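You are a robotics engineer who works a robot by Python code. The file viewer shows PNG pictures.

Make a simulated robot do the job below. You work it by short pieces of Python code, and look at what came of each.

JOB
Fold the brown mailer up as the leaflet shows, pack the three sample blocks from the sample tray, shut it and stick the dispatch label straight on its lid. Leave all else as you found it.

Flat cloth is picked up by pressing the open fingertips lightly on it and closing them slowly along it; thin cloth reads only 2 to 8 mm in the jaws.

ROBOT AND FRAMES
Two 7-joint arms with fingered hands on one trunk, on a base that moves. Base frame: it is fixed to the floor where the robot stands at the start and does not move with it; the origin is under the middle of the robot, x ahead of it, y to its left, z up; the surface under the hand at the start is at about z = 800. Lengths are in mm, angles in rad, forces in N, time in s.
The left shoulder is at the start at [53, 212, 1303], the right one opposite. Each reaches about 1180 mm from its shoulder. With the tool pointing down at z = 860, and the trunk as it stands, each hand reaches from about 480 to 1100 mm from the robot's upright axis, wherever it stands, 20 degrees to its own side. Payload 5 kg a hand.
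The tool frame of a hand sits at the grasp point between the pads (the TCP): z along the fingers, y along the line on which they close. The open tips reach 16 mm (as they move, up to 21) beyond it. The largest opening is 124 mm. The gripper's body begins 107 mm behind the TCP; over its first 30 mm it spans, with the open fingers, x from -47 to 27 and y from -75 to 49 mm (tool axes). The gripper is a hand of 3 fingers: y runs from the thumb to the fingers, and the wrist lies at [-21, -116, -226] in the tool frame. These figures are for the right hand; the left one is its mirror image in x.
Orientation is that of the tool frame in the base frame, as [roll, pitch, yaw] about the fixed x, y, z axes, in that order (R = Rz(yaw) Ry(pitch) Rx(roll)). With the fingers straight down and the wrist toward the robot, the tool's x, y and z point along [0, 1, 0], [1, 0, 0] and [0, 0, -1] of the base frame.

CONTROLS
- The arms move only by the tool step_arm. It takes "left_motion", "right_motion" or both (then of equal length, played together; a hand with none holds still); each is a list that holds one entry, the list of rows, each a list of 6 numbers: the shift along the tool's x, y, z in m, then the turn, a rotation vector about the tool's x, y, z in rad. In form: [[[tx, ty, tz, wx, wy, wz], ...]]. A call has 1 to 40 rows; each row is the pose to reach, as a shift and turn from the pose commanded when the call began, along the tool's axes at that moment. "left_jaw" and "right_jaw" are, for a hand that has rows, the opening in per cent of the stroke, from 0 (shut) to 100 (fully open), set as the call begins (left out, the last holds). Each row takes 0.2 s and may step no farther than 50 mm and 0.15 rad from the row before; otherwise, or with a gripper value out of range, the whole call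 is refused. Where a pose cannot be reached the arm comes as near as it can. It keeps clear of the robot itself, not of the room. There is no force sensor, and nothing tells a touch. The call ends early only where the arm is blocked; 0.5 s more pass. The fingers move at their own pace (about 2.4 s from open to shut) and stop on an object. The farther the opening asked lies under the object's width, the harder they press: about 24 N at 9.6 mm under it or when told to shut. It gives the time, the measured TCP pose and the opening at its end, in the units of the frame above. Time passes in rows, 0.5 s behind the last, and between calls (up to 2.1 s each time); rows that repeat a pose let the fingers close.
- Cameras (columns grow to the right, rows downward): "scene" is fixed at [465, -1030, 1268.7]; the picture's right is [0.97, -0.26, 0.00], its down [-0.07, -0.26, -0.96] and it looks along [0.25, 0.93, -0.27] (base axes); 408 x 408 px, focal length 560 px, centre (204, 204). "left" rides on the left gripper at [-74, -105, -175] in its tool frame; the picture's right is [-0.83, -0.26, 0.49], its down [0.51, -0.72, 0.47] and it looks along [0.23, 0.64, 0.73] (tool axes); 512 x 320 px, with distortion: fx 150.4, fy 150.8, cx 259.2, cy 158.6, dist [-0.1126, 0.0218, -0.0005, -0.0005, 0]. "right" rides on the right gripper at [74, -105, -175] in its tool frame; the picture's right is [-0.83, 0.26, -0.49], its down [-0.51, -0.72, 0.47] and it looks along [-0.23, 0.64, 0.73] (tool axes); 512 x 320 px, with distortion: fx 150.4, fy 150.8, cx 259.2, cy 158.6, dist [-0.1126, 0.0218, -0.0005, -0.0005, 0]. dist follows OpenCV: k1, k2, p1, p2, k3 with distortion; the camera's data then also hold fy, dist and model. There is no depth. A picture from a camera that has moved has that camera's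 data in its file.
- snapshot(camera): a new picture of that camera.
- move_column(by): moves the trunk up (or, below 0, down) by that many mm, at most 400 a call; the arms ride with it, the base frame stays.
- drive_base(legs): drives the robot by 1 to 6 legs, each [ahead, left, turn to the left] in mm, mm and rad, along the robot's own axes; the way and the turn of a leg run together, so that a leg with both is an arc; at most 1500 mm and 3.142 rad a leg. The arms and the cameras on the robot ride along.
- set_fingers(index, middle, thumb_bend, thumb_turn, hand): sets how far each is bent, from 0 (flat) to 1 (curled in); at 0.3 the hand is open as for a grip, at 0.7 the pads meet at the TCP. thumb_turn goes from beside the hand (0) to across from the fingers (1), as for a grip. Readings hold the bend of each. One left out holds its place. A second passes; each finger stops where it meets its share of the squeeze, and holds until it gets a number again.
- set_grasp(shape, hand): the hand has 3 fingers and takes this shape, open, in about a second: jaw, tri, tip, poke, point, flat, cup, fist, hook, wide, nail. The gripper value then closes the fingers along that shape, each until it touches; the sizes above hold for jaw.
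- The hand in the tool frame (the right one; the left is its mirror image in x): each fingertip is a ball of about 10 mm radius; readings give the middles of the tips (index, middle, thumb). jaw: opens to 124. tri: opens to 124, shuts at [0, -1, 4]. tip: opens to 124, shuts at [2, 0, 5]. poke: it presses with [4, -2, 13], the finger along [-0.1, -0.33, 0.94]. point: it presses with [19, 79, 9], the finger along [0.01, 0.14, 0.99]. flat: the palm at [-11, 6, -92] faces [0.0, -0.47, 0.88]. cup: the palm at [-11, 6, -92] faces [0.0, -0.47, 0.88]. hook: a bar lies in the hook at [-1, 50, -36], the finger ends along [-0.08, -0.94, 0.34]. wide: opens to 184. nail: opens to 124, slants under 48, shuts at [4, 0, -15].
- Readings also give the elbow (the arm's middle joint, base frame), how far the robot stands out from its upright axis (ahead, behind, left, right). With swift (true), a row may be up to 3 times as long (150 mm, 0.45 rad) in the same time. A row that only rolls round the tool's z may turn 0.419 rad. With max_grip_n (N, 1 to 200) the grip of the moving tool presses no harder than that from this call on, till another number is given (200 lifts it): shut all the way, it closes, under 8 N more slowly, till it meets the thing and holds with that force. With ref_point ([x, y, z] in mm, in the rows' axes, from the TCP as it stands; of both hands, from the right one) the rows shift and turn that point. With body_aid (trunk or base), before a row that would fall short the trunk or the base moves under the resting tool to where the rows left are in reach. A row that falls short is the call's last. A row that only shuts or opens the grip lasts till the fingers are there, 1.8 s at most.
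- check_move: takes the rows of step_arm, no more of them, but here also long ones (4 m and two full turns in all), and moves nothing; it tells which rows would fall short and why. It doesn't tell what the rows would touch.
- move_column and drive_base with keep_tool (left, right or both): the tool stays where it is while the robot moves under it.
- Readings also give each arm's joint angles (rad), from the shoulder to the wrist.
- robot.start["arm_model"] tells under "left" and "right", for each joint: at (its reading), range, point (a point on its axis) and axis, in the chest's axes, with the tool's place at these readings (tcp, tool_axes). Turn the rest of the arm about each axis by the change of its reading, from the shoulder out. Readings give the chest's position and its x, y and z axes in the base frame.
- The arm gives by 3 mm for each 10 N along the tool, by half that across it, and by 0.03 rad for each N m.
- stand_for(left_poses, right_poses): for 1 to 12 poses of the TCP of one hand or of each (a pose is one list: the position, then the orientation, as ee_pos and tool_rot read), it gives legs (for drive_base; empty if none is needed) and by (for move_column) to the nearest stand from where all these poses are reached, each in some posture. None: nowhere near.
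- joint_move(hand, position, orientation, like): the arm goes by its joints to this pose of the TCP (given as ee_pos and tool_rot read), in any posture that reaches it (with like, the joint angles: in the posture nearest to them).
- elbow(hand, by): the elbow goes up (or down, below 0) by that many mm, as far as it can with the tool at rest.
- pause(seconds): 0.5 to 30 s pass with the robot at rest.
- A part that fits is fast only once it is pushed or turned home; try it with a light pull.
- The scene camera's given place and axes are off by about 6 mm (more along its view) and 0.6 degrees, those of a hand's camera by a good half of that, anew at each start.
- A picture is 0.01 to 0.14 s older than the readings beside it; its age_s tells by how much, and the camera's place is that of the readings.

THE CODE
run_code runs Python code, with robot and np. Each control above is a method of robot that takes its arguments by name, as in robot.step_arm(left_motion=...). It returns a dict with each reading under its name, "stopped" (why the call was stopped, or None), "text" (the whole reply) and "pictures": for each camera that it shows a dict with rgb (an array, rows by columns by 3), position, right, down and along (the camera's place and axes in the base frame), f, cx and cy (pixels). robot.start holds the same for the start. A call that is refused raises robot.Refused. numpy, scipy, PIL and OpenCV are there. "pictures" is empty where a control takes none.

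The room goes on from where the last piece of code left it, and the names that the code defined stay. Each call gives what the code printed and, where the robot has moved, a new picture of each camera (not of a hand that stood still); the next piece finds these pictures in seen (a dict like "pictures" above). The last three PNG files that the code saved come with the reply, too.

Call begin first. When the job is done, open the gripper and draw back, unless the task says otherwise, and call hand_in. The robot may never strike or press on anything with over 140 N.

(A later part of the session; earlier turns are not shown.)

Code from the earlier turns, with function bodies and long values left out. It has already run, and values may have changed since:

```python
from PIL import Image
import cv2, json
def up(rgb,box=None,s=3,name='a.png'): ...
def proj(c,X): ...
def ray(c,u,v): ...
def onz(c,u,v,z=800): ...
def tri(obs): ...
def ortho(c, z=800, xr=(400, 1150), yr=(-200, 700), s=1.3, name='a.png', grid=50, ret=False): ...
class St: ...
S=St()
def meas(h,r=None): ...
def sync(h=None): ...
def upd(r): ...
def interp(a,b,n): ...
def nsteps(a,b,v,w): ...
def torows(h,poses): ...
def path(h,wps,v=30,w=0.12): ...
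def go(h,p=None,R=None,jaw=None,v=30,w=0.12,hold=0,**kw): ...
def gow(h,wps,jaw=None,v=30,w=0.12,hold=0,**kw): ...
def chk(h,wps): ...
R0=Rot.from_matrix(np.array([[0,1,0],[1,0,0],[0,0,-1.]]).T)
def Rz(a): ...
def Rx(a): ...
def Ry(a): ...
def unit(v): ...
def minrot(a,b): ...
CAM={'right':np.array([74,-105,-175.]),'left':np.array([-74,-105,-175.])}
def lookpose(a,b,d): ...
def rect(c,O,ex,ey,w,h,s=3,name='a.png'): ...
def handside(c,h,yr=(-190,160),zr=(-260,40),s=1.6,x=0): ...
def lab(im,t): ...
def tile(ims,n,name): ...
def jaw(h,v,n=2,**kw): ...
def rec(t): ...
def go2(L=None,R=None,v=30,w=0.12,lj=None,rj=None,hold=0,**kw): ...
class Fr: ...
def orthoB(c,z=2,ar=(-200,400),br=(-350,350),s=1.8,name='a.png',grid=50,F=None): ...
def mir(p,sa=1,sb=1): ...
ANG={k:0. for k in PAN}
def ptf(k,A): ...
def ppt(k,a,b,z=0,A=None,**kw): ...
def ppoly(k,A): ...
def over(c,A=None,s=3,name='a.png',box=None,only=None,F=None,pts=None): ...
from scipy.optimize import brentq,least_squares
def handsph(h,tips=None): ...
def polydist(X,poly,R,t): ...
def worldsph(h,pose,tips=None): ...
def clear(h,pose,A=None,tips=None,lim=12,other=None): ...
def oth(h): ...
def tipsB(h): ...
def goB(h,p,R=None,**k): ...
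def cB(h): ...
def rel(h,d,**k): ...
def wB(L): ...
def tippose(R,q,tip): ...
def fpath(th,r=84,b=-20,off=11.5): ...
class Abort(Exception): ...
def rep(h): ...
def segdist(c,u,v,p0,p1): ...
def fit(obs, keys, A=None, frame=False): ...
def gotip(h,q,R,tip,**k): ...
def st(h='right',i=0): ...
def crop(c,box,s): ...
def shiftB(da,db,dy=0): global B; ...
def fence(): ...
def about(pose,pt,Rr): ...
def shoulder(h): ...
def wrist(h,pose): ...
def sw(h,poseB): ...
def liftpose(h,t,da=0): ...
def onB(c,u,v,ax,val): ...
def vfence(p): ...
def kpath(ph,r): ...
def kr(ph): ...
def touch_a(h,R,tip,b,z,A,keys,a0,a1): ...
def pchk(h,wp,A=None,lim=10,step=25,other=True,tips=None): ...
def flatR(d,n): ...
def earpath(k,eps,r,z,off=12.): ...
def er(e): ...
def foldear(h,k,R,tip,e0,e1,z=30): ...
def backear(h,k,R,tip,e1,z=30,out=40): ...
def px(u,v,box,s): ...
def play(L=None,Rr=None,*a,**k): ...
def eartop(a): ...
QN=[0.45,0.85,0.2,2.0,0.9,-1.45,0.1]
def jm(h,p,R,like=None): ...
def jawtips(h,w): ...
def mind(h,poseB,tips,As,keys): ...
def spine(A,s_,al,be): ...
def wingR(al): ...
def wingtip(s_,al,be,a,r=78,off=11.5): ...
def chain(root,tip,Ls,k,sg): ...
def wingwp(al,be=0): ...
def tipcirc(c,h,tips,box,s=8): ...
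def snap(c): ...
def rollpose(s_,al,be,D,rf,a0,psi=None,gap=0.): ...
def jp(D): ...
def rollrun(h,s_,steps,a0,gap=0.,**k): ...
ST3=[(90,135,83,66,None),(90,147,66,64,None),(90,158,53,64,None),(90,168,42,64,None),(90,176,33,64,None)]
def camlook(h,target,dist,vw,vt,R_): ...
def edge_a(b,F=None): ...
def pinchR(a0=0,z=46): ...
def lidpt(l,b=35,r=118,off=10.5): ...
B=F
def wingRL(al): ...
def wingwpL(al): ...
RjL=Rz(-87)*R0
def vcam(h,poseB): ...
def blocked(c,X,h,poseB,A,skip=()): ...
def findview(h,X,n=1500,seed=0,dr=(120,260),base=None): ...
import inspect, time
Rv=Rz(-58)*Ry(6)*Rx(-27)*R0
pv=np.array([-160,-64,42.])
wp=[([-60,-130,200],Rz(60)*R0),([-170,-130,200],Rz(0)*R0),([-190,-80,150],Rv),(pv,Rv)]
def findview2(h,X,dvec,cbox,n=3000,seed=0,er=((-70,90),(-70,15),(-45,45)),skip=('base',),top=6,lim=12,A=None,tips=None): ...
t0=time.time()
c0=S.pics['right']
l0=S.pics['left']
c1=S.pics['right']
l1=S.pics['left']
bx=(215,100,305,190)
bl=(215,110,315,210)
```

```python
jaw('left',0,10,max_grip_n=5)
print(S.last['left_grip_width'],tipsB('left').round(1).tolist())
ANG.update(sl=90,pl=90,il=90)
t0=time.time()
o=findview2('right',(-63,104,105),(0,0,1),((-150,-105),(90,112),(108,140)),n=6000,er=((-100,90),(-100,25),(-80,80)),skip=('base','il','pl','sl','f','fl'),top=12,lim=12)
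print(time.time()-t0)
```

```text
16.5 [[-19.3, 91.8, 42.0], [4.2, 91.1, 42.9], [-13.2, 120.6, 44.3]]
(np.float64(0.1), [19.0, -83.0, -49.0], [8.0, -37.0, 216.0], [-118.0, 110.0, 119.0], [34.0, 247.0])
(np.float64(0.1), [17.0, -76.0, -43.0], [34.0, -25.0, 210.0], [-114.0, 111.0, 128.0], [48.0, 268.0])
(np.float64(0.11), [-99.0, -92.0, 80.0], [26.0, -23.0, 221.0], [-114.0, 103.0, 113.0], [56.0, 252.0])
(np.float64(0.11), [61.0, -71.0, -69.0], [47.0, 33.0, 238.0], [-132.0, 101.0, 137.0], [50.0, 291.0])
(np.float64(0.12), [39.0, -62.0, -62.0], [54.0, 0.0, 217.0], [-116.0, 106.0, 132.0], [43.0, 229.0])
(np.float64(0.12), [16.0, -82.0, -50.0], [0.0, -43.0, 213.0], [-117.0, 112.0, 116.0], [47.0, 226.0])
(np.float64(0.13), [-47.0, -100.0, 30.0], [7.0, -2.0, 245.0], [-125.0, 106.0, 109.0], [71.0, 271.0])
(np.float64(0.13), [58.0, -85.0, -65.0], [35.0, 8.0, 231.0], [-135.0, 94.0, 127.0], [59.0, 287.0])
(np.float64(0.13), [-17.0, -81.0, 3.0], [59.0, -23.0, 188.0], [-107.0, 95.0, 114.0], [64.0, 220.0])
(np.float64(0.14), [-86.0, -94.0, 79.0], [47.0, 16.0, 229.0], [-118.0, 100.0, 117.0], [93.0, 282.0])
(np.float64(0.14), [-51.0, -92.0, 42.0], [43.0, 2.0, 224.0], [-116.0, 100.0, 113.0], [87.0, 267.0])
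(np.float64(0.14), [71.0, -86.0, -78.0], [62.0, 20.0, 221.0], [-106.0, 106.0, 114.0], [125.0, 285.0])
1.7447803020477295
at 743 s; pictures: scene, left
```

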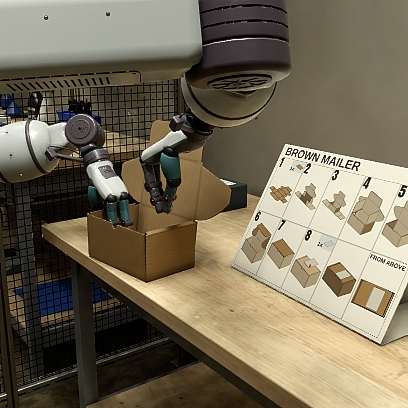

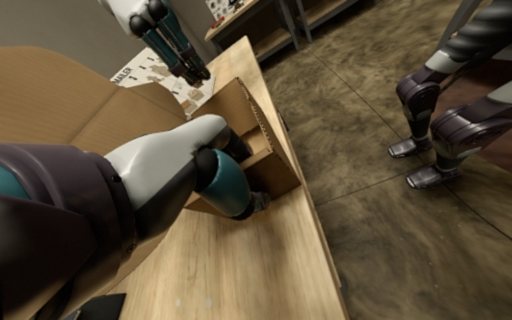

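```python
def campose(h,cp,R): return (np.array(cp,float)-R.apply(CAM[h]),R)
for e in [(-10,-80,0),(-15,-85,0),(0,-80,-20),(10,-80,-30),(-20,-75,0)]:
    R=Rz(e[0])*Ry(e[1])*Rx(e[2])*R0
    w_=campose('right',(-125,102,116),R);c=vcam('right',w_)
    print(e,w_[0].round(),proj(c,np.array([-63,104,105.])).round(),sw('right',w_),clear('right',B.pose(*w_),lim=45,other=oth('right')),(w_[0]+R.apply([-21,-116,-226])).round())
    pw,Rw=B.pose(*w_)
    r=robot.stand_for(right_poses=[list(map(float,pw))+list(map(float,Rw.as_euler('xyz')))]);print('   ',r['text'][:200])
```

```text
(-10, -80, 0) [ 50.  -4. 189.] [128. 231.] 625 {'f': (30, 'wrist'), 'fl': (38, 'cam'), 'lid': (27, 'index'), 't': (44, 'index'), 'sl': (38, 'cam'), 'pl': (42, 'cam'), 'il': (42, 'cam'), 'other': (22, 'thumb')} [-193.   17.  114.]
    legs: []
by: 0.0
(-15, -85, 0) [ 33. -17. 205.] [ 94. 242.] 625 {'f': (38, 'cam'), 'fl': (38, 'cam'), 'sl': (38, 'cam'), 'pl': (42, 'cam'), 'il': (42, 'cam'), 'other': (36, 'thumb')} [-200.   24.  109.]
    legs: []
by: 0.0
(0, -80, -20) [ 30. -27. 195.] [ 91. 213.] 619 {'f': (38, 'cam'), 'fl': (38, 'cam'), 'sl': (38, 'cam'), 'pl': (42, 'cam'), 'il': (42, 'cam'), 'other': (39, 'thumb')} [-206.   30.  119.]
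    legs: []
by: 0.0
(10, -80, -30) [ 30. -25. 200.] [ 90. 213.] 618 {'f': (38, 'cam'), 'fl': (38, 'cam'), 'sl': (38, 'cam'), 'pl': (42, 'cam'), 'il': (42, 'cam'), 'other': (39, 'thumb')} [-206.   30.  121.]
    legs: []
by: 0.0
(-20, -75, 0) [ 34. -35. 172.] [105. 200.] 619 {'f': (36, 'palm'), 'fl': (38, 'cam'), 'lid': (38, 'index'), 'sl': (38, 'cam'), 'pl': (42, 'cam'), 'il': (42, 'cam'), 'other': (37, 'thumb')} [-206.   31.  119.]
    legs: []
by: 0.0
at 743 s; pictures: scene
```

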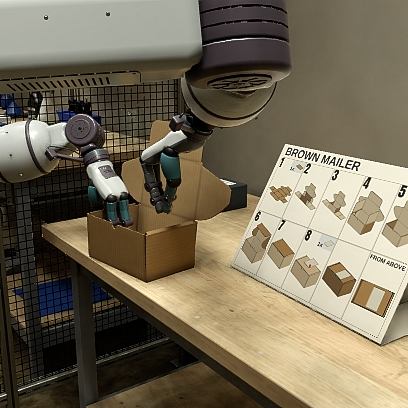

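```python
Rv=Rz(0)*Ry(-80)*Rx(-20)*R0
wp=[([-20,-110,210],None),([-120,-190,250],None)]
pchk('right',wp);gow('right',wB(wp),v=35)
jm('right',[-70,-150,270],Rv,like=[0.2,0.7,0.2,2.0,0.5,-0.3,0.1])
```

```text
r: B=[-122.5 -190.7  249.8] err=[-2.5 -0.7 -0.2] rerr=0.005 w=0.1 elbB=[-348. -654.  540.] q=[2.3, 0.8, -1.85, 2.04, -0.94, 0.95, 2.25]
Traceback (most recent call last):
  File "code118", line 4, in <module>
    jm('right',[-70,-150,270],Rv,like=[0.2,0.7,0.2,2.0,0.5,-0.3,0.1])
    ~~^^^^^^^^^^^^^^^^^^^^^^^^^^^^^^^^^^^^^^^^^^^^^^^^^^^^^^^^^^^^^^^
  File "code66", line 5, in jm
    pw,Rw=B.pose(p,R);r=upd(robot.joint_move(hand=h,position=list(map(float,pw)),orientation=list(map(float,Rw.as_euler('xyz'))),like=like or QN))
                            ~~~~~~~~~~~~~~~~^^^^^^^^^^^^^^^^^^^^^^^^^^^^^^^^^^^^^^^^^^^^^^^^^^^^^^^^^^^^^^^^^^^^^^^^^^^^^^^^^^^^^^^^^^^^^^^^^^^^^
Refused: it found no way there; nothing moved
at 745 s; pictures: scene, right, left
```

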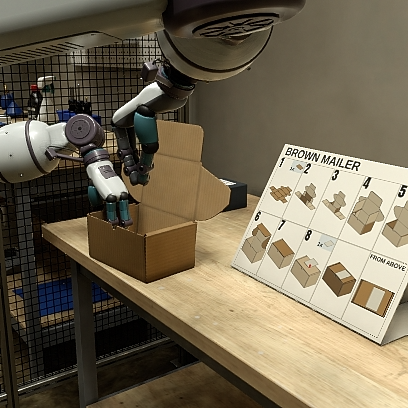

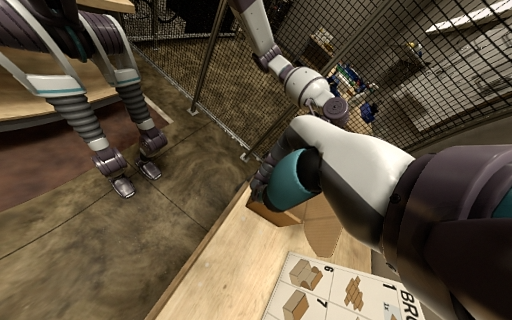

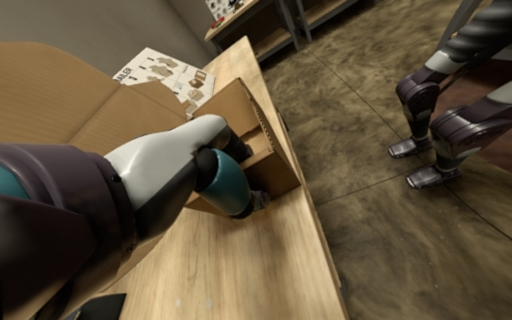

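```python
am=robot.start['arm_model'];print(am['right'])
print([k for k in S.last.keys()])
print({k:S.last[k] for k in S.last if 'chest' in k})
```

```text
{'at': [1.47341, 0.28484, -1.07111, 1.96542, 0.57439, -1.90136, 1.21231], 'range': [[-1.15192, 2.96706], [-0.40143, 2.56563], [-2.56563, 2.56563], [0.03491, 2.51327], [-2.86234, 2.86234], [-2.00713, 2.00713], [-3.00197, 3.00197]], 'point': [[20.0, -128.0, 0.0], [20.0, -211.7, 0.0], [157.1, -252.1, -13.4], [487.4, -315.9, -28.4], [509.3, -188.4, 38.9], [480.0, 77.5, 175.2], [526.6, 77.5, 145.9]], 'axis': [[0.0, -1.0, 0.0], [-0.0973, 0.0, -0.9953], [0.9552, -0.281, -0.0934], [-0.0486, -0.4598, 0.8867], [-0.0976, 0.8857, 0.4539], [0.4992, -0.351, 0.7922], [0.846, -0.0001, -0.5332]], 'slides': [False, False, False, False, False, False, False], 'tcp': [668.3, 98.9, 5.5], 'tool_axes': [[0.0001, 1.0, 0.0001], [0.9349, -0.0002, 0.3548], [0.3548, 0.0001, -0.9349]]}
['stopped', 'text', 'time_s', 'left_ee_pos', 'left_tool_rot', 'left_grip_width', 'left_shape', 'left_bend', 'left_fingertips', 'left_joint angles', 'left_elbow', 'right_ee_pos', 'right_tool_rot', 'right_grip_width', 'right_shape', 'right_bend', 'right_fingertips', 'right_joint angles', 'right_elbow', "right joints allow a turn about the tool's z of", 'trunk travel left (down, up)', 'robot x, y, heading', 'stands out', 'chest position', 'chest axes', 'pictures']
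{'chest position': [122.7, -145.5, 1260.7], 'chest axes': [[0.8682, 0.2286, -0.4404], [-0.2546, 0.967, 0.0], [0.4259, 0.1121, 0.8978]]}
at 745 s; pictures: none, as the robot has not moved
```

```python
from scipy.spatial.transform import Rotation as Rot
def fk(h,q,pts=False):
    m=am[h];Rm=np.eye(3);t=np.zeros(3);J=[]
    for i in range(7):
        ax=np.array(m['axis'][i]);p=np.array(m['point'][i]);J.append(Rm@p+t)
        Ri=Rot.from_rotvec(ax/np.linalg.norm(ax)*(q[i]-m['at'][i])).as_matrix()
        t=Rm@(p-Ri@p)+t;Rm=Rm@Ri
    Cx=np.array(S.last['chest axes']).T;cp=np.array(S.last['chest position'])
    p=Cx@(Rm@np.array(m['tcp'])+t)+cp;R=Rot.from_matrix(Cx@Rm@np.array(m['tool_axes']).T)
    return (p,R,np.array(J)@Cx.T+cp) if pts else (p,R)
for h in ['left','right']:
    p,R,J=fk(h,S.last[h+'_joint angles'],True);pm,Rm_=meas(h);print((p-pm).round(1),(R*Rm_.inv()).magnitude(),(J[3]-S.last[h+'_elbow']).round())
def ik(h,poseB,q0,wq=0.5):
    pw,Rw=B.pose(*poseB);rg=np.array(am[h]['range']);lo,hi=rg[:,0]+.05,rg[:,1]-.05
    def res(q):
        p,R=fk(h,q);return np.r_[p-pw,200*(R*Rw.inv()).as_rotvec(),wq*(q-q0)]
    s=least_squares(res,np.clip(q0,lo+1e-3,hi-1e-3),bounds=(lo,hi));return s.x,np.linalg.norm(s.fun[:6])
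def iks(h,poseB,n=12,seed=0):
    rg=np.array(am[h]['range']);g=np.random.default_rng(seed);out=[]
    for i in range(n):
        q,e=ik(h,poseB,np.array(QN) if i==0 else g.uniform(rg[:,0],rg[:,1])*.7)
        if e<1: 
            mar=min((q-rg[:,0]).min(),(rg[:,1]-q).min());out.append((round(mar,2),q.round(2).tolist(),B.i(fk(h,q,True)[2][3]).round().tolist()))
    for o in sorted(out,reverse=True): print(o)
    return sorted(out,reverse=True)
wv=campose('right',(-125,102,116),Rv)
o=iks('right',wv);print();o=iks('right',(np.array([-70,-150,270.]),Rv))
```

```text
[1.  0.8 0.2] 0.003175283984982499 [-2. -1.  2.]
[ 1.   1.7 -0.2] 0.002326854795190378 [1. 2. 0.]
(np.float64(0.56), [0.95, 0.16, -1.24, 1.84, -1.48, -1.36, 1.32], [-400.0, -360.0, 38.0])
(np.float64(0.52), [1.07, 0.19, -1.36, 1.84, 1.75, 1.49, -1.8], [-361.0, -382.0, 67.0])
(np.float64(0.36), [0.61, -0.04, -0.87, 1.84, -1.79, -0.93, 1.35], [-525.0, -246.0, -16.0])
(np.float64(0.16), [0.41, -0.24, -0.67, 1.84, 1.03, 0.66, -1.63], [-593.0, -143.0, -9.0])
(np.float64(0.15), [0.4, -0.25, -0.65, 1.84, -2.14, -0.64, 1.53], [-597.0, -135.0, -7.0])
(np.float64(0.05), [0.33, -0.35, -0.57, 1.84, 0.79, 0.54, -1.47], [-618.0, -88.0, 9.0])
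(np.float64(0.05), [0.33, -0.35, -0.57, 1.84, 0.79, 0.54, -1.47], [-618.0, -88.0, 9.0])
(np.float64(0.05), [0.33, -0.35, -0.57, 1.84, 0.79, 0.54, -1.47], [-618.0, -88.0, 9.0])
(np.float64(0.05), [0.33, -0.35, -0.57, 1.84, 0.79, 0.54, -1.47], [-618.0, -88.0, 9.0])

(np.float64(0.23), [1.15, 0.5, -1.45, 2.28, 1.84, 1.63, -1.92], [-385.0, -523.0, 121.0])
(np.float64(0.23), [0.7, 0.35, -1.01, 2.28, -1.47, -1.17, 1.13], [-525.0, -432.0, 11.0])
(np.float64(0.23), [0.64, 0.32, -0.95, 2.28, -1.49, -1.1, 1.12], [-545.0, -411.0, -0.0])
(np.float64(0.19), [0.18, -0.21, -0.52, 2.28, 1.26, 0.35, -1.9], [-700.0, -140.0, -3.0])
(np.float64(0.17), [0.16, -0.23, -0.51, 2.28, -1.92, -0.32, 1.28], [-703.0, -128.0, 1.0])
(np.float64(0.05), [0.1, -0.35, -0.46, 2.28, 0.91, 0.2, -1.6], [-715.0, -73.0, 25.0])
(np.float64(0.05), [0.1, -0.35, -0.46, 2.28, 0.91, 0.2, -1.6], [-715.0, -73.0, 25.0])
(np.float64(0.05), [0.1, -0.35, -0.46, 2.28, 0.91, 0.2, -1.6], [-715.0, -73.0, 25.0])
(np.float64(0.05), [0.1, -0.35, -0.46, 2.28, 0.91, 0.2, -1.6], [-715.0, -73.0, 25.0])
at 745 s; pictures: none, as the robot has not moved
```

```python
def jcheck(h,qs,n=8,lim=30,show=True,A=None):
    q0=np.array(S.last[h+'_joint angles']);bad=0
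    for q1 in qs:
        for t in np.linspace(0,1,n+1)[1:]:
            q=q0+(np.array(q1)-q0)*t;p,R,J=fk(h,q,True);c=clear(h,(p,R),A,lim=lim,other=oth(h))
            bad+=bool(c)
            if show or c: print(B.i(p).round(),'wr',B.i(J[6]).round(),'elb',B.i(J[3]).round(),('fence %d %d'%(vfence(J[3]),vfence(J[6])) if h=='left' else ''),c)
        q0=np.array(q1)
    return bad
def jrun(h,qs,n=3):
    q0=np.array(S.last[h+'_joint angles'])
    for q1 in qs:
        for t in np.linspace(0,1,n+1)[1:]:
            q=q0+(np.array(q1)-q0)*t;p,R=fk(h,q)
            r=upd(robot.joint_move(hand=h,position=list(map(float,p)),orientation=list(map(float,R.as_euler('xyz'))),like=list(map(float,q))))
            sync(h)
            if r['stopped'] or np.linalg.norm(meas(h)[0]-p)>10: print(r['stopped'],rep(h));raise Abort('jrun')
        q0=np.array(q1)
    print(rep(h))
q1,e=ik('right',(np.array([-40,-190,260.]),Rv),np.array([1.0,0.5,-1.3,2.1,-1.4,-1.4,1.2]));print(q1.round(2),e)
jcheck('right',[q1],12)
```

```text
[ 0.99  0.55 -1.23  2.25 -1.31 -1.42  1.28] 0.0002767044341766728
[-104. -133.  233.] wr [ -90. -242.  401.] elb [-331. -647.  505.]  {}
[-89. -81. 226.] wr [ -94. -217.  374.] elb [-319. -641.  467.]  {}
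[-76. -36. 230.] wr [-101. -194.  350.] elb [-311. -634.  428.]  {}
[-64.  -1. 241.] wr [-110. -175.  330.] elb [-308. -627.  388.]  {}
[-51.  22. 259.] wr [-120. -159.  312.] elb [-310. -618.  347.]  {}
[-38.  30. 278.] wr [-132. -147.  296.] elb [-315. -609.  307.]  {}
[-26.  22. 296.] wr [-145. -139.  282.] elb [-326. -598.  266.]  {}
[-15.   0. 309.] wr [-158. -135.  269.] elb [-341. -587.  227.]  {}
[ -9. -35. 313.] wr [-173. -134.  255.] elb [-360. -574.  190.]  {}
[ -9. -81. 307.] wr [-190. -137.  241.] elb [-384. -561.  154.]  {}
[ -18. -134.  289.] wr [-209. -142.  226.] elb [-412. -547.  122.]  {}
[ -40. -190.  260.] wr [-230. -148.  209.] elb [-444. -533.   92.]  {}
at 745 s; pictures: none, as the robot has not moved
```

```python
q0=np.array(S.last['right_joint angles']);qm=(q0+q1)/2;p,R=fk('right',qm)
qm,e=ik('right',(B.i(p)+[-10,-150,10],B.R.inv()*R),qm);print(qm.round(2),e)
if not jcheck('right',[qm,q1],5,lim=45):
    jrun('right',[qm,q1],2)
    wp=[(wv[0]+[-40,-40,40],Rv),(wv[0]+[-25,0,0],Rv)]
    if not pchk('right',wp,lim=20): gow('right',wB(wp),v=25)
    snap('right');over(S.pics['right'],None,2,'a.png',only=['sl','pl','il','f'])
```

```text
[ 2.03  0.96 -1.95  2.18 -1.88 -0.46  2.66] 0.007152173968188208
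[ -72. -173.  225.] wr [ -86. -274.  397.] elb [-353. -662.  518.]  {}
[ -35. -157.  220.] wr [ -90. -280.  369.] elb [-363. -671.  497.]  {}
[ -16. -143.  232.] wr [-100. -286.  345.] elb [-373. -680.  477.]  {}
[ -19. -130.  256.] wr [-117. -291.  324.] elb [-385. -688.  457.]  {}
[ -48. -120.  288.] wr [-142. -297.  306.] elb [-399. -695.  439.]  {}
[-60. -73. 318.] wr [-157. -245.  284.] elb [-372. -673.  376.]  {}
[-59. -61. 345.] wr [-175. -204.  265.] elb [-362. -645.  304.]  {}
[-47. -83. 352.] wr [-193. -174.  249.] elb [-370. -613.  230.]  {}
[ -35. -130.  325.] wr [-211. -156.  231.] elb [-398. -575.  157.]  {}
[ -40. -190.  260.] wr [-230. -148.  209.] elb [-444. -533.   92.]  {}
Traceback (most recent call last):
  File "code122", line 4, in <module>
    jrun('right',[qm,q1],2)
    ~~~~^^^^^^^^^^^^^^^^^^^
  File "code121", line 15, in jrun
    r=upd(robot.joint_move(hand=h,position=list(map(float,p)),orientation=list(map(float,R.as_euler('xyz'))),like=list(map(float,q))))
          ~~~~~~~~~~~~~~~~^^^^^^^^^^^^^^^^^^^^^^^^^^^^^^^^^^^^^^^^^^^^^^^^^^^^^^^^^^^^^^^^^^^^^^^^^^^^^^^^^^^^^^^^^^^^^^^^^^^^^^^^^^^
Refused: it found no way there; nothing moved
at 750 s; pictures: scene, right
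```

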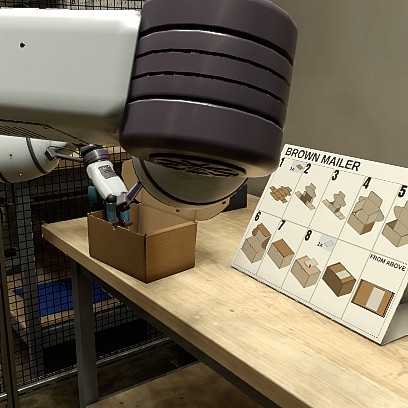

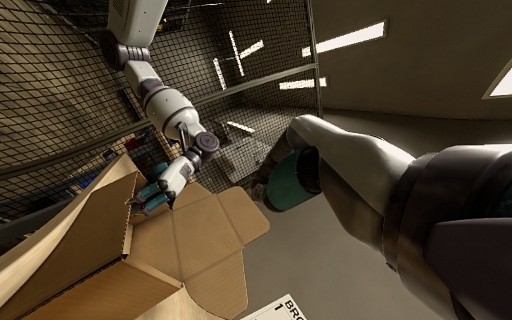

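```python
sync('right');print(rep('right'))
p,R=cB('right');print((R*R0.inv()).as_euler('ZYX',degrees=True),(R*Rv.inv()).magnitude())
wp=[(wv[0]+[-50,-50,70],Rv),(wv[0]+[-25,0,0],Rv)]
pchk('right',wp,lim=25);print(chk('right',wB(wp)))
```

```text
r: B=[ -48.2 -121.   292.5] err=[0. 0. 0.] rerr=0.000 w=0.1 elbB=[-401. -697.  437.] q=[2.01, 0.96, -1.93, 2.18, -1.9, -0.45, 2.68]
[104.70417955 -49.17784862 -54.47512039] 1.3702873493236767
every row is in reach
right fingertips at the last pose, as now bent (base frame): [[662.0, 154.0, 1000.0], [662.0, 133.0, 998.0], [658.0, 146.0, 989.0]]
at 750 s; pictures: scene
```

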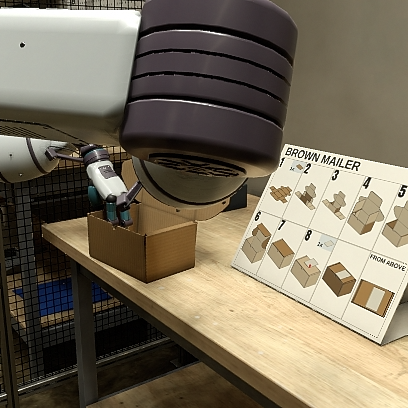

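```python
gow('right',wB(wp),v=25)
snap('right');over(S.pics['right'],None,2,'a.png',only=['sl','pl','il','f'])
c=S.pics['right'];u=proj(c,B.p([-63,104,104]));print(u)
bx=(max(0,int(u[0])-60),int(u[1])-55,int(u[0])+60,min(320,int(u[1])+55));up(c['rgb'],bx,8,'b.png')
```

```text
r: B=[  5.4 -26.6 195.4] err=[0.1 0.7 0.2] rerr=0.006 w=0.1 elbB=[-312. -402.  120.] q=[1.23, 0.22, -1.57, 1.88, -1.29, -1.71, 1.36]
[ 94.26600239 208.15314763]
at 753 s; pictures: scene, right, a.png, b.png
```

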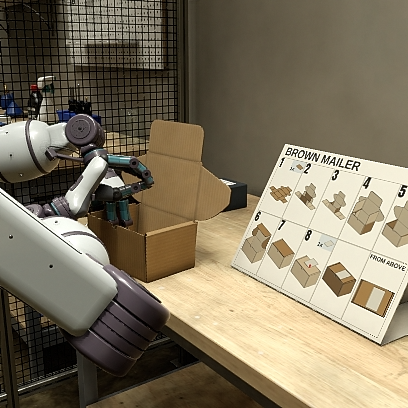

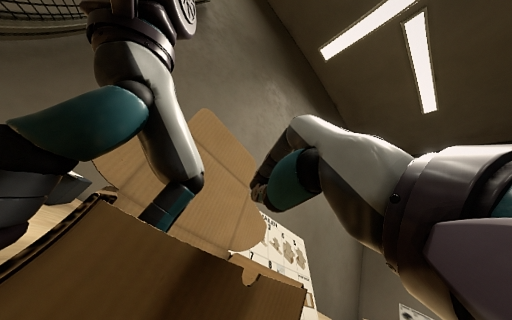

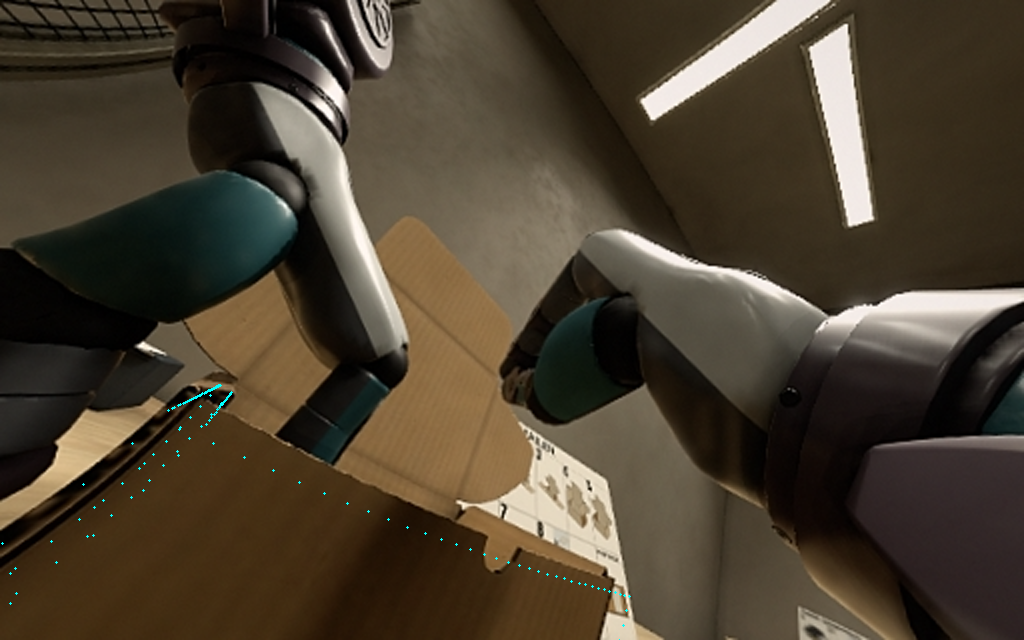

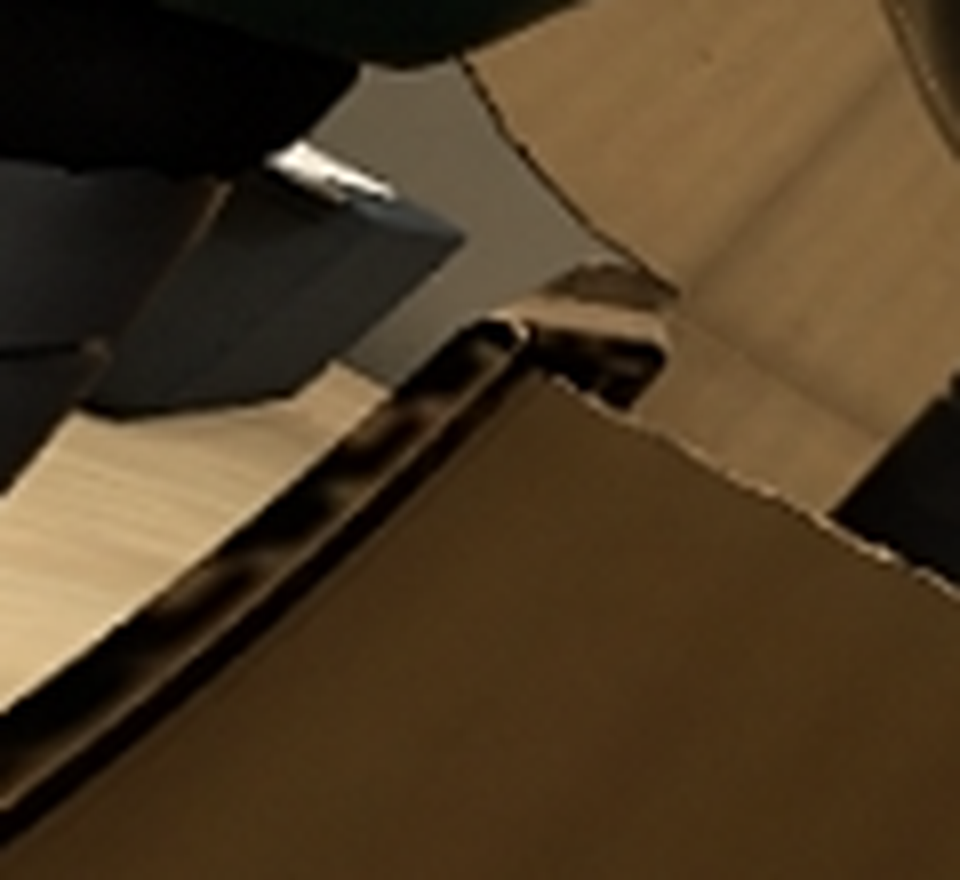

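```python
def plane(c,o,ex,ey,xr,yr,s,name=None,grid=5,gam=0.6):
    xs=np.arange(xr[0],xr[1],1/s);ys=np.arange(yr[1],yr[0],-1/s);X,Y=np.meshgrid(xs,ys)
    Pn=np.array(o,float)+X[...,None]*np.array(ex,float)+Y[...,None]*np.array(ey,float)
    uv=proj(c,B.p(Pn.reshape(-1,3))).reshape(*X.shape,2).astype(np.float32);uv[~np.isfinite(uv)]=-10
    im=cv2.remap(np.asarray(c['rgb']).astype(np.uint8),uv[...,0]-.5,uv[...,1]-.5,cv2.INTER_CUBIC)
    im=(255*(im/255.)**gam).astype(np.uint8).copy()
    if grid:
        for x in np.arange(np.ceil(xr[0]/grid)*grid,xr[1],grid):
            for y in np.arange(np.ceil(yr[0]/grid)*grid,yr[1],grid): cv2.circle(im,(int((x-xr[0])*s),int((yr[1]-y)*s)),1,(0,255,255),-1)
            cv2.putText(im,'%g'%x,(int((x-xr[0])*s),12),0,.35,(255,255,0),1)
        for y in np.arange(np.ceil(yr[0]/grid)*grid,yr[1],grid): cv2.putText(im,'%g'%y,(2,int((yr[1]-y)*s)),0,.35,(255,255,0),1)
    if name: Image.fromarray(im).save(name)
    return im
goB('right',wv[0]+[-5,3,-2],Rv,v=8)
def prof(): 
    snap('right');return plane(S.pics['right'],(-63,0,0),(0,-1,0),(0,0,1),(-122,-88),(92,118),16)
i0=prof();tile([i0],1,'a.png')
```

```text
r: B=[ 26.1 -24.1 191.7] err=[ 0.9  0.3 -1.5] rerr=0.004 w=0.1 elbB=[-305. -396.  123.] q=[1.25, 0.21, -1.56, 1.83, -1.26, -1.69, 1.39]
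at 754 s; pictures: scene, right, a.png
```

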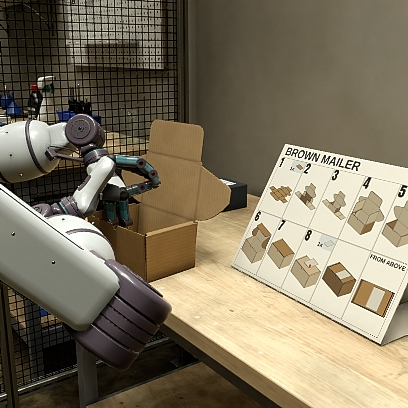

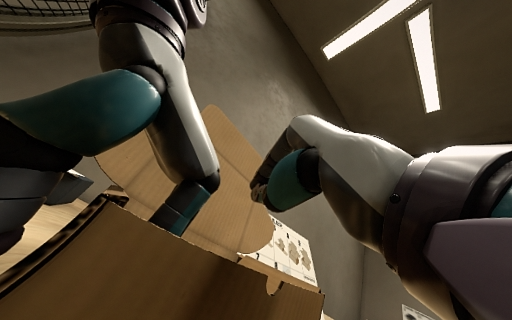

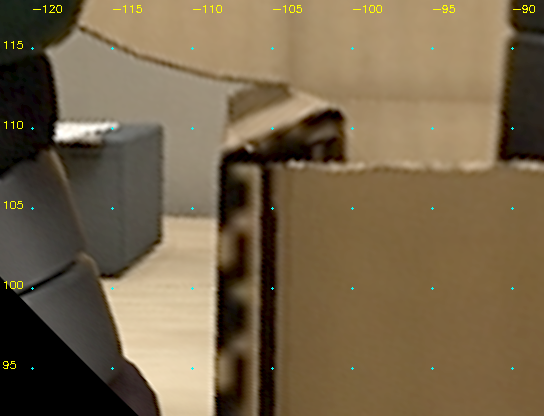

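```python
def prof2():
    snap('right');return plane(S.pics['right'],(-63,0,0),(0,-1,0),(0,0,1),(-122,-84),(96,126),12)
ims=[prof2()];pL=cB('left')[0].copy();print(pL)
for z in [42,39,36,33,30]:
    goB('left',[pL[0],pL[1],z],v=2,quiet=True);print(z,rep('left')[:75],tipsB('left').round(1).tolist());ims.append(prof2())
tile(ims,3,'a.png')
```

```text
[-11. 104.  46.]
42 l: B=[-12.  103.4  44.2] err=[-1.  -0.6  2.2] rerr=0.005 w=8.2 elbB=[-344.  [[-20.6, 94.2, 39.9], [2.9, 93.9, 40.2], [-13.3, 120.3, 40.8]]
39 l: B=[-10.8 103.8  41.2] err=[ 0.2 -0.2  2.2] rerr=0.005 w=8.3 elbB=[-344.  [[-19.5, 94.6, 36.9], [4.1, 94.2, 37.2], [-12.1, 120.6, 37.8]]
36 l: B=[-10.9 103.6  38.2] err=[ 0.1 -0.4  2.2] rerr=0.005 w=8.3 elbB=[-348.  [[-19.5, 94.4, 33.9], [4.0, 94.0, 34.2], [-12.2, 120.5, 34.8]]
33 l: B=[-10.7 103.7  36.7] err=[ 0.3 -0.3  3.7] rerr=0.005 w=8.3 elbB=[-348.  [[-19.4, 94.5, 32.4], [4.2, 94.1, 32.7], [-12.0, 120.6, 33.3]]
30 l: B=[-11.8 102.7  32.9] err=[-0.8 -1.3  2.9] rerr=0.005 w=8.3 elbB=[-349.  [[-20.5, 93.5, 28.6], [3.0, 93.1, 28.9], [-13.1, 119.6, 29.5]]
at 757 s; pictures: scene, left, a.png
```

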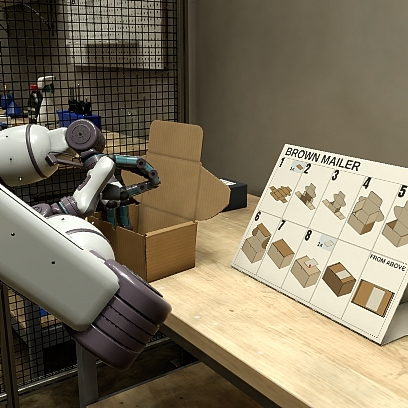

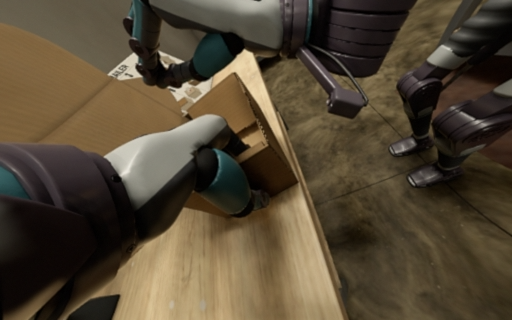

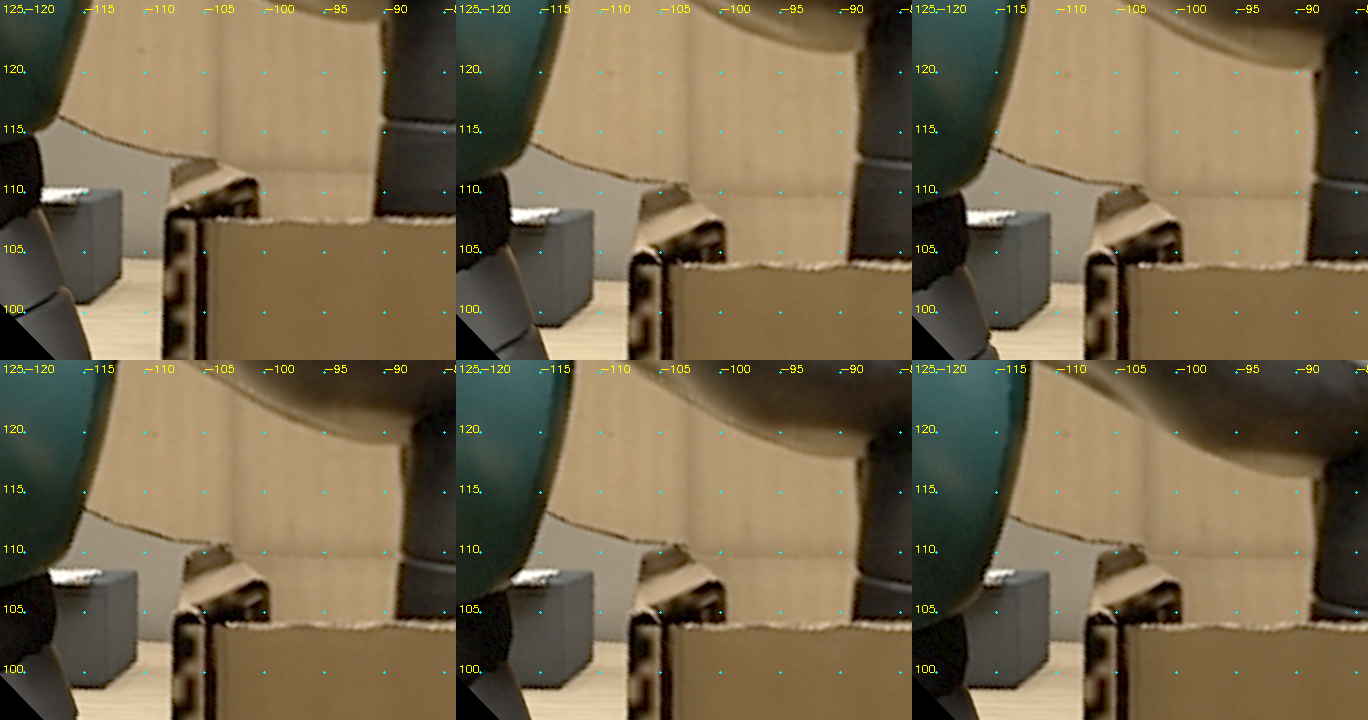

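```python
def prof3():
    snap('right');return plane(S.pics['right'],(-63,0,0),(0,-1,0),(0,0,1),(-126,-80),(96,132),10)
ims=[prof3()]
p0=(np.array([-11,104,31.]),RjL)
for ph in [6,12,17]:
    w_=about(p0,(-11,104,28),Ry(-ph));print(clear('left',B.pose(*w_),lim=25,other=oth('right')))
    goB('left',*w_,v=3,w=0.04,quiet=True);print(ph,rep('left'),fence());ims.append(prof3())
tile(ims,2,'a.png')
```

```text
{'base': (14, 'index'), 'fl': (-4, 'index'), 'kl': (-7, 'middle'), 'sl': (1, 'index'), 'pl': (17, 'palm'), 'il': (-5, 'index'), 'table': (16, 'index'), 'other': (-80, 'wrist')}
6 l: B=[-12.3 102.8  32.5] err=[-0.9 -1.2  1.5] rerr=0.006 w=8.1 elbB=[-363.  487.  174.] q=[0.73, 0.91, -0.34, 1.97, 1.38, -1.29, -0.84] 269
{'base': (13, 'index'), 'f': (17, 'index'), 'fl': (-4, 'index'), 'kl': (-7, 'middle'), 'sl': (1, 'index'), 'pl': (15, 'palm'), 'il': (-5, 'index'), 'table': (15, 'index'), 'other': (-80, 'wrist')}
12 l: B=[-11.8 103.4  31.3] err=[-0.1 -0.6  0.4] rerr=0.004 w=8.1 elbB=[-382.  496.  177.] q=[0.67, 0.93, -0.31, 2.03, 1.32, -1.2, -0.87] 262
{'base': (12, 'index'), 'f': (9, 'index'), 'fl': (-4, 'index'), 'kl': (-7, 'middle'), 'sl': (1, 'index'), 'pl': (11, 'palm'), 'il': (-5, 'index'), 'table': (14, 'index'), 'other': (-84, 'wrist')}
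17 l: B=[-12.1 103.5  30.9] err=[-0.3 -0.5  0. ] rerr=0.002 w=8.1 elbB=[-397.  503.  175.] q=[0.61, 0.94, -0.29, 2.07, 1.26, -1.13, -0.88] 256
at 761 s; pictures: scene, left, a.png
```

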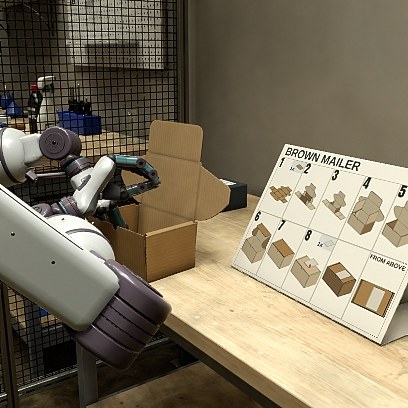

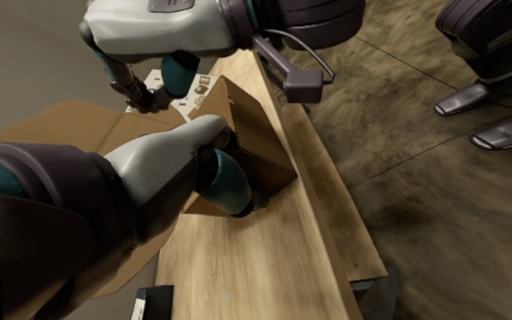

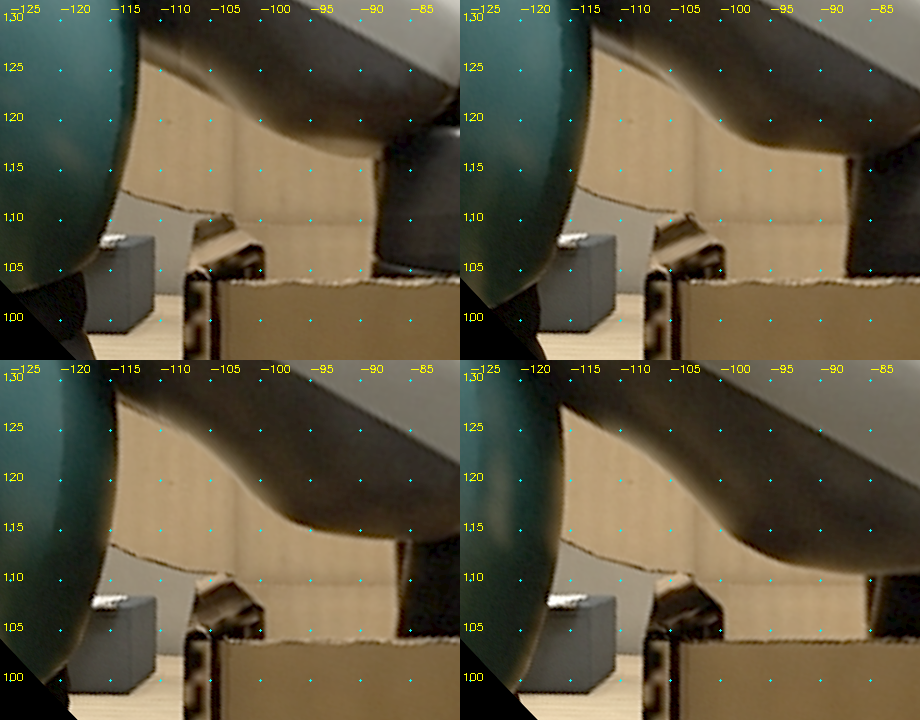

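```python
p1=about(cB('left'),(-11,106,28),Rx(-7));print(vfence(wrist('left',B.pose(*p1))),clear('left',B.pose(*p1),lim=25,other=oth('left')))
goB('left',*p1,v=3,w=0.03,quiet=True);print(rep('left'),fence());ims=[prof3()]
for dz in [3,6,9]:
    goB('left',p1[0]-[0,0,dz],p1[1],v=1.5,quiet=True);print(dz,rep('left')[:75],tipsB('left').round(1).tolist());ims.append(prof3())
tile(ims,2,'a.png')
```

```text
478 {'base': (14, 'index'), 'f': (11, 'index'), 'fl': (-4, 'index'), 'kl': (-7, 'middle'), 'sl': (1, 'middle'), 'pl': (10, 'palm'), 'il': (-5, 'middle'), 'table': (16, 'index')}
l: B=[-11.9 104.1  31. ] err=[ 0.  -0.3 -0.1] rerr=0.005 w=8.1 elbB=[-416.  506.  173.] q=[0.54, 0.94, -0.21, 2.05, 1.39, -1.04, -0.98] 254
3 l: B=[-12.4 104.3  30.7] err=[-0.5 -0.   2.6] rerr=0.008 w=8.2 elbB=[-416.  [[-19.4, 94.4, 25.2], [3.0, 94.9, 32.4], [-10.8, 121.9, 26.3]]
6 l: B=[-11.8 103.6  28.2] err=[ 0.1 -0.8  3.1] rerr=0.009 w=8.2 elbB=[-418.  [[-18.8, 93.6, 22.7], [3.6, 94.1, 29.9], [-10.1, 121.1, 23.8]]
9 l: B=[-12.3 103.2  24.1] err=[-0.4 -1.2  2. ] rerr=0.008 w=8.2 elbB=[-417.  [[-19.3, 93.2, 18.6], [3.1, 93.7, 25.8], [-10.7, 120.7, 19.7]]
at 764 s; pictures: scene, left, a.png
```

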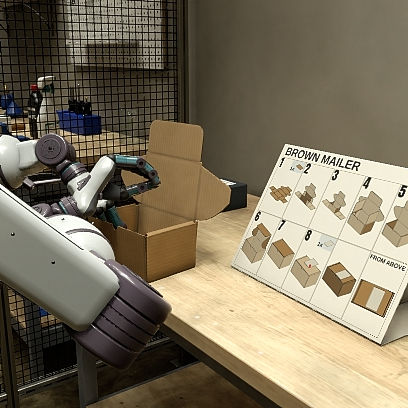

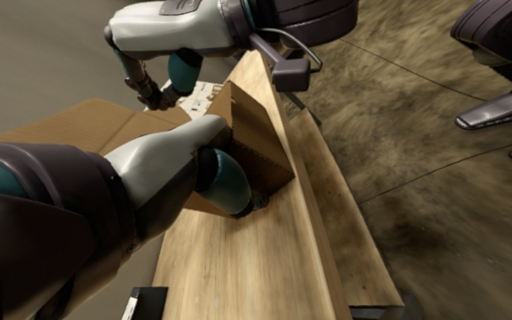

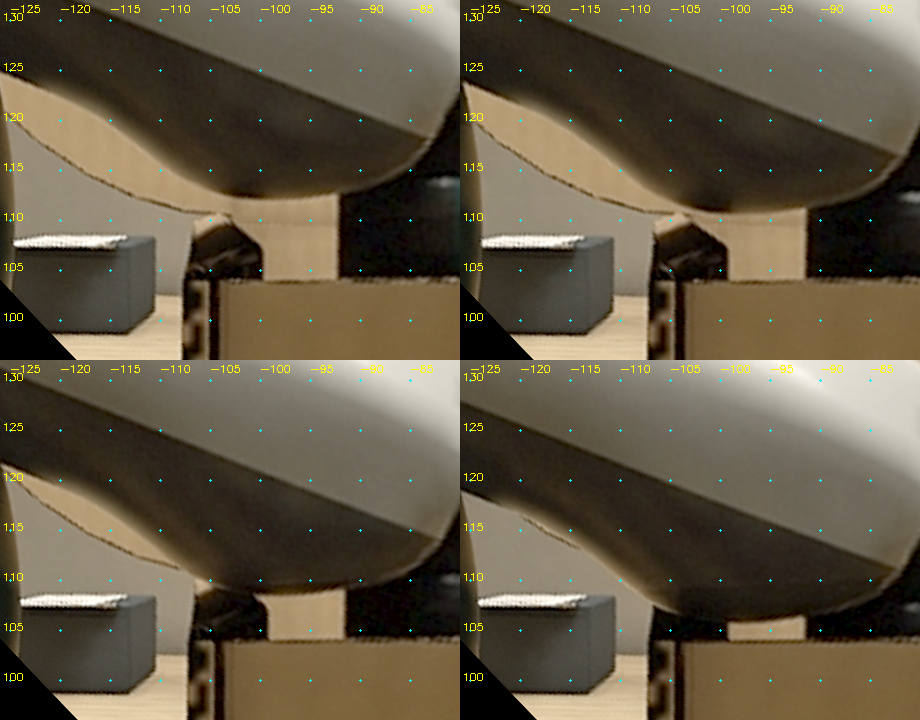

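```python
def prof4():
    snap('right');return plane(S.pics['right'],(-63,0,0),(0,-1,0),(0,0,1),(-118,-88),(98,116),15,gam=0.35)
ims=[prof4()]
for dz in [12,15,18]:
    goB('left',p1[0]-[0,0,dz],p1[1],v=1.5,quiet=True);print(dz,rep('left')[:75],tipsB('left').round(1).tolist());ims.append(prof4())
tile(ims,2,'a.png')
```

```text
12 l: B=[-13.  104.3  23.2] err=[-1.1 -0.1  4.1] rerr=0.007 w=8.2 elbB=[-419.  [[-20.0, 94.3, 17.7], [2.4, 94.8, 24.9], [-11.4, 121.8, 18.8]]
15 l: B=[-13.5 103.1  20.8] err=[-1.6 -1.3  4.7] rerr=0.004 w=8.2 elbB=[-417.  [[-20.5, 93.1, 15.3], [2.0, 93.6, 22.5], [-11.9, 120.6, 16.4]]
18 l: B=[-13.5 102.8  20.5] err=[-1.6 -1.5  7.4] rerr=0.003 w=8.2 elbB=[-421.  [[-20.5, 92.9, 15.0], [2.0, 93.4, 22.2], [-12.0, 120.4, 16.1]]
at 766 s; pictures: scene, left, a.png
```

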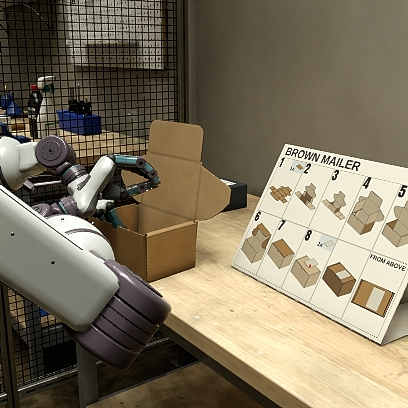

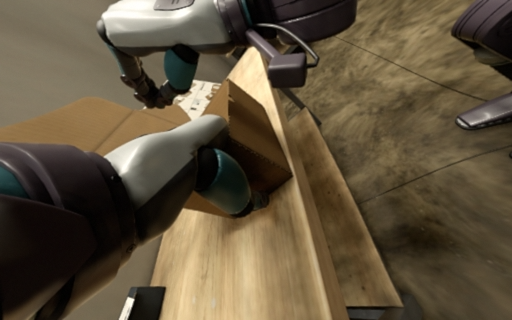

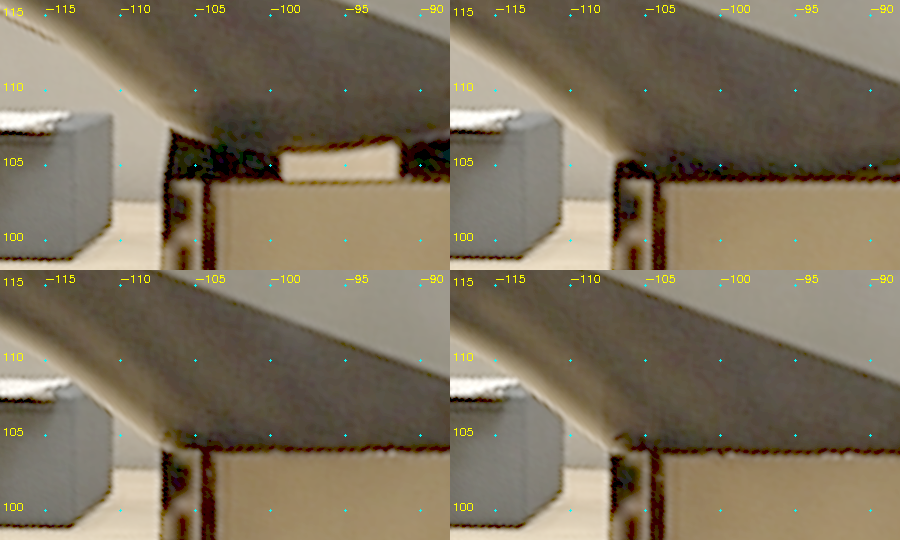

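```python
goB('left',p1[0]-[0,0,15],p1[1],v=1.5,quiet=True)
jaw('left',jp(48),5);print(rep('left')[:75],tipsB('left').round(1).tolist());ims=[prof4()]
for dz in [9,3,-4]:
    goB('left',p1[0]-[0,0,dz],p1[1],v=3,quiet=True);print(dz,rep('left')[:75],tipsB('left').round(1).tolist());ims.append(prof4())
tile(ims,2,'a.png')
```

```text
l: B=[-13.3 102.5  20.3] err=[-1.4 -1.8  4.2] rerr=0.010 w=30.7 elbB=[-418. [[-19.1, 78.3, 16.5], [4.6, 79.3, 24.3], [-12.2, 129.1, 13.8]]
9 l: B=[-12.4 103.4  23.1] err=[-0.6 -1.   1. ] rerr=0.006 w=31.7 elbB=[-418. [[-18.2, 79.1, 19.4], [5.5, 80.2, 27.1], [-14.4, 134.4, 14.0]]
3 l: B=[-11.5 103.9  29.4] err=[ 0.4 -0.5  1.3] rerr=0.006 w=29.3 elbB=[-417. [[-17.3, 79.6, 25.7], [6.5, 80.7, 33.4], [-11.0, 129.4, 22.2]]
-4 l: B=[-11.4 103.2  36. ] err=[ 0.5 -1.2  0.9] rerr=0.005 w=26.0 elbB=[-416. [[-17.1, 80.8, 31.9], [5.6, 82.9, 39.9], [-11.4, 124.4, 30.2]]
at 772 s; pictures: scene, left, a.png
```

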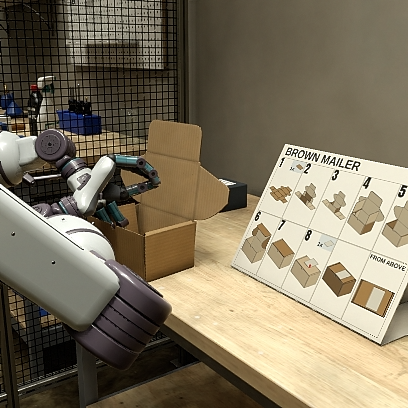

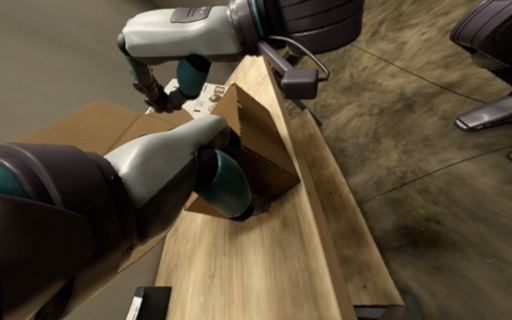

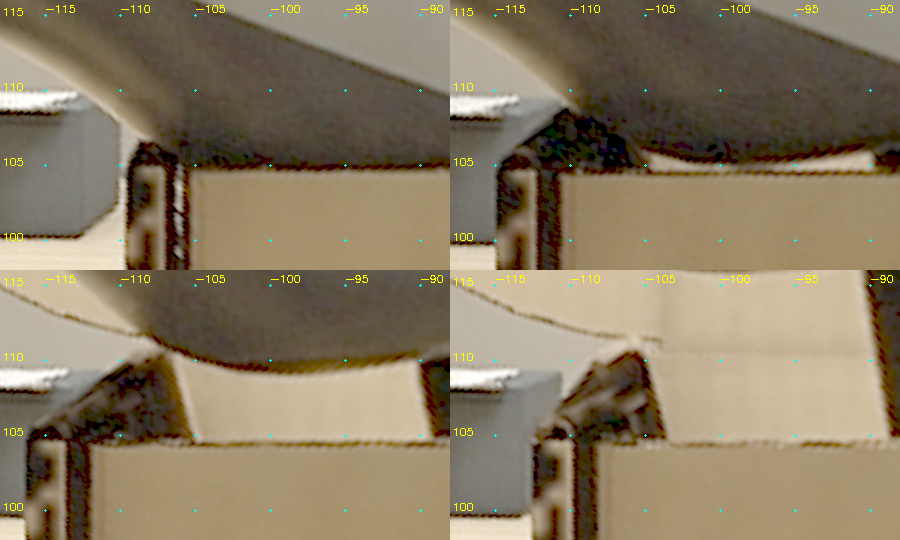

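```python
shiftB(0,2)
for st in ST3[::-1][1:]:
    w_,psi=rollpose('l',*st[:4],-11,None,0);print(w_[0].round(),round(psi),clear('left',B.pose(*w_),lim=15,other=oth('left'),tips=jawtips('left',st[2]-20.5)).get('other'))
w_,_=rollpose('l',*ST3[3][:4],-11,None,0)
goB('left',*w_,v=4,w=0.05,quiet=True)
rollrun('left','l',ST3[::-1][2:],-11,gap=0)
snap('right');up(S.pics['right']['rgb'],None,2,'a.png')
```

```text
[-11.  97.  48.] 0 None
[-11.  93.  51.] 8 None
[-11.  89.  51.] 19 None
[-11.  84.  51.] 29 None
l: B=[-11.7  84.   50.2] err=[-0.7 -0.3 -0.9] rerr=0.008 w=61.8 elbB=[-397.  457.  127.] q=[0.61, 0.8, -0.14, 1.78, 1.88, -1.26, -1.2] [[-21.  46.  66.]
 [  4.  45.  66.]
 [-12. 119.  26.]]
at 777 s; pictures: scene, left, a.png
```

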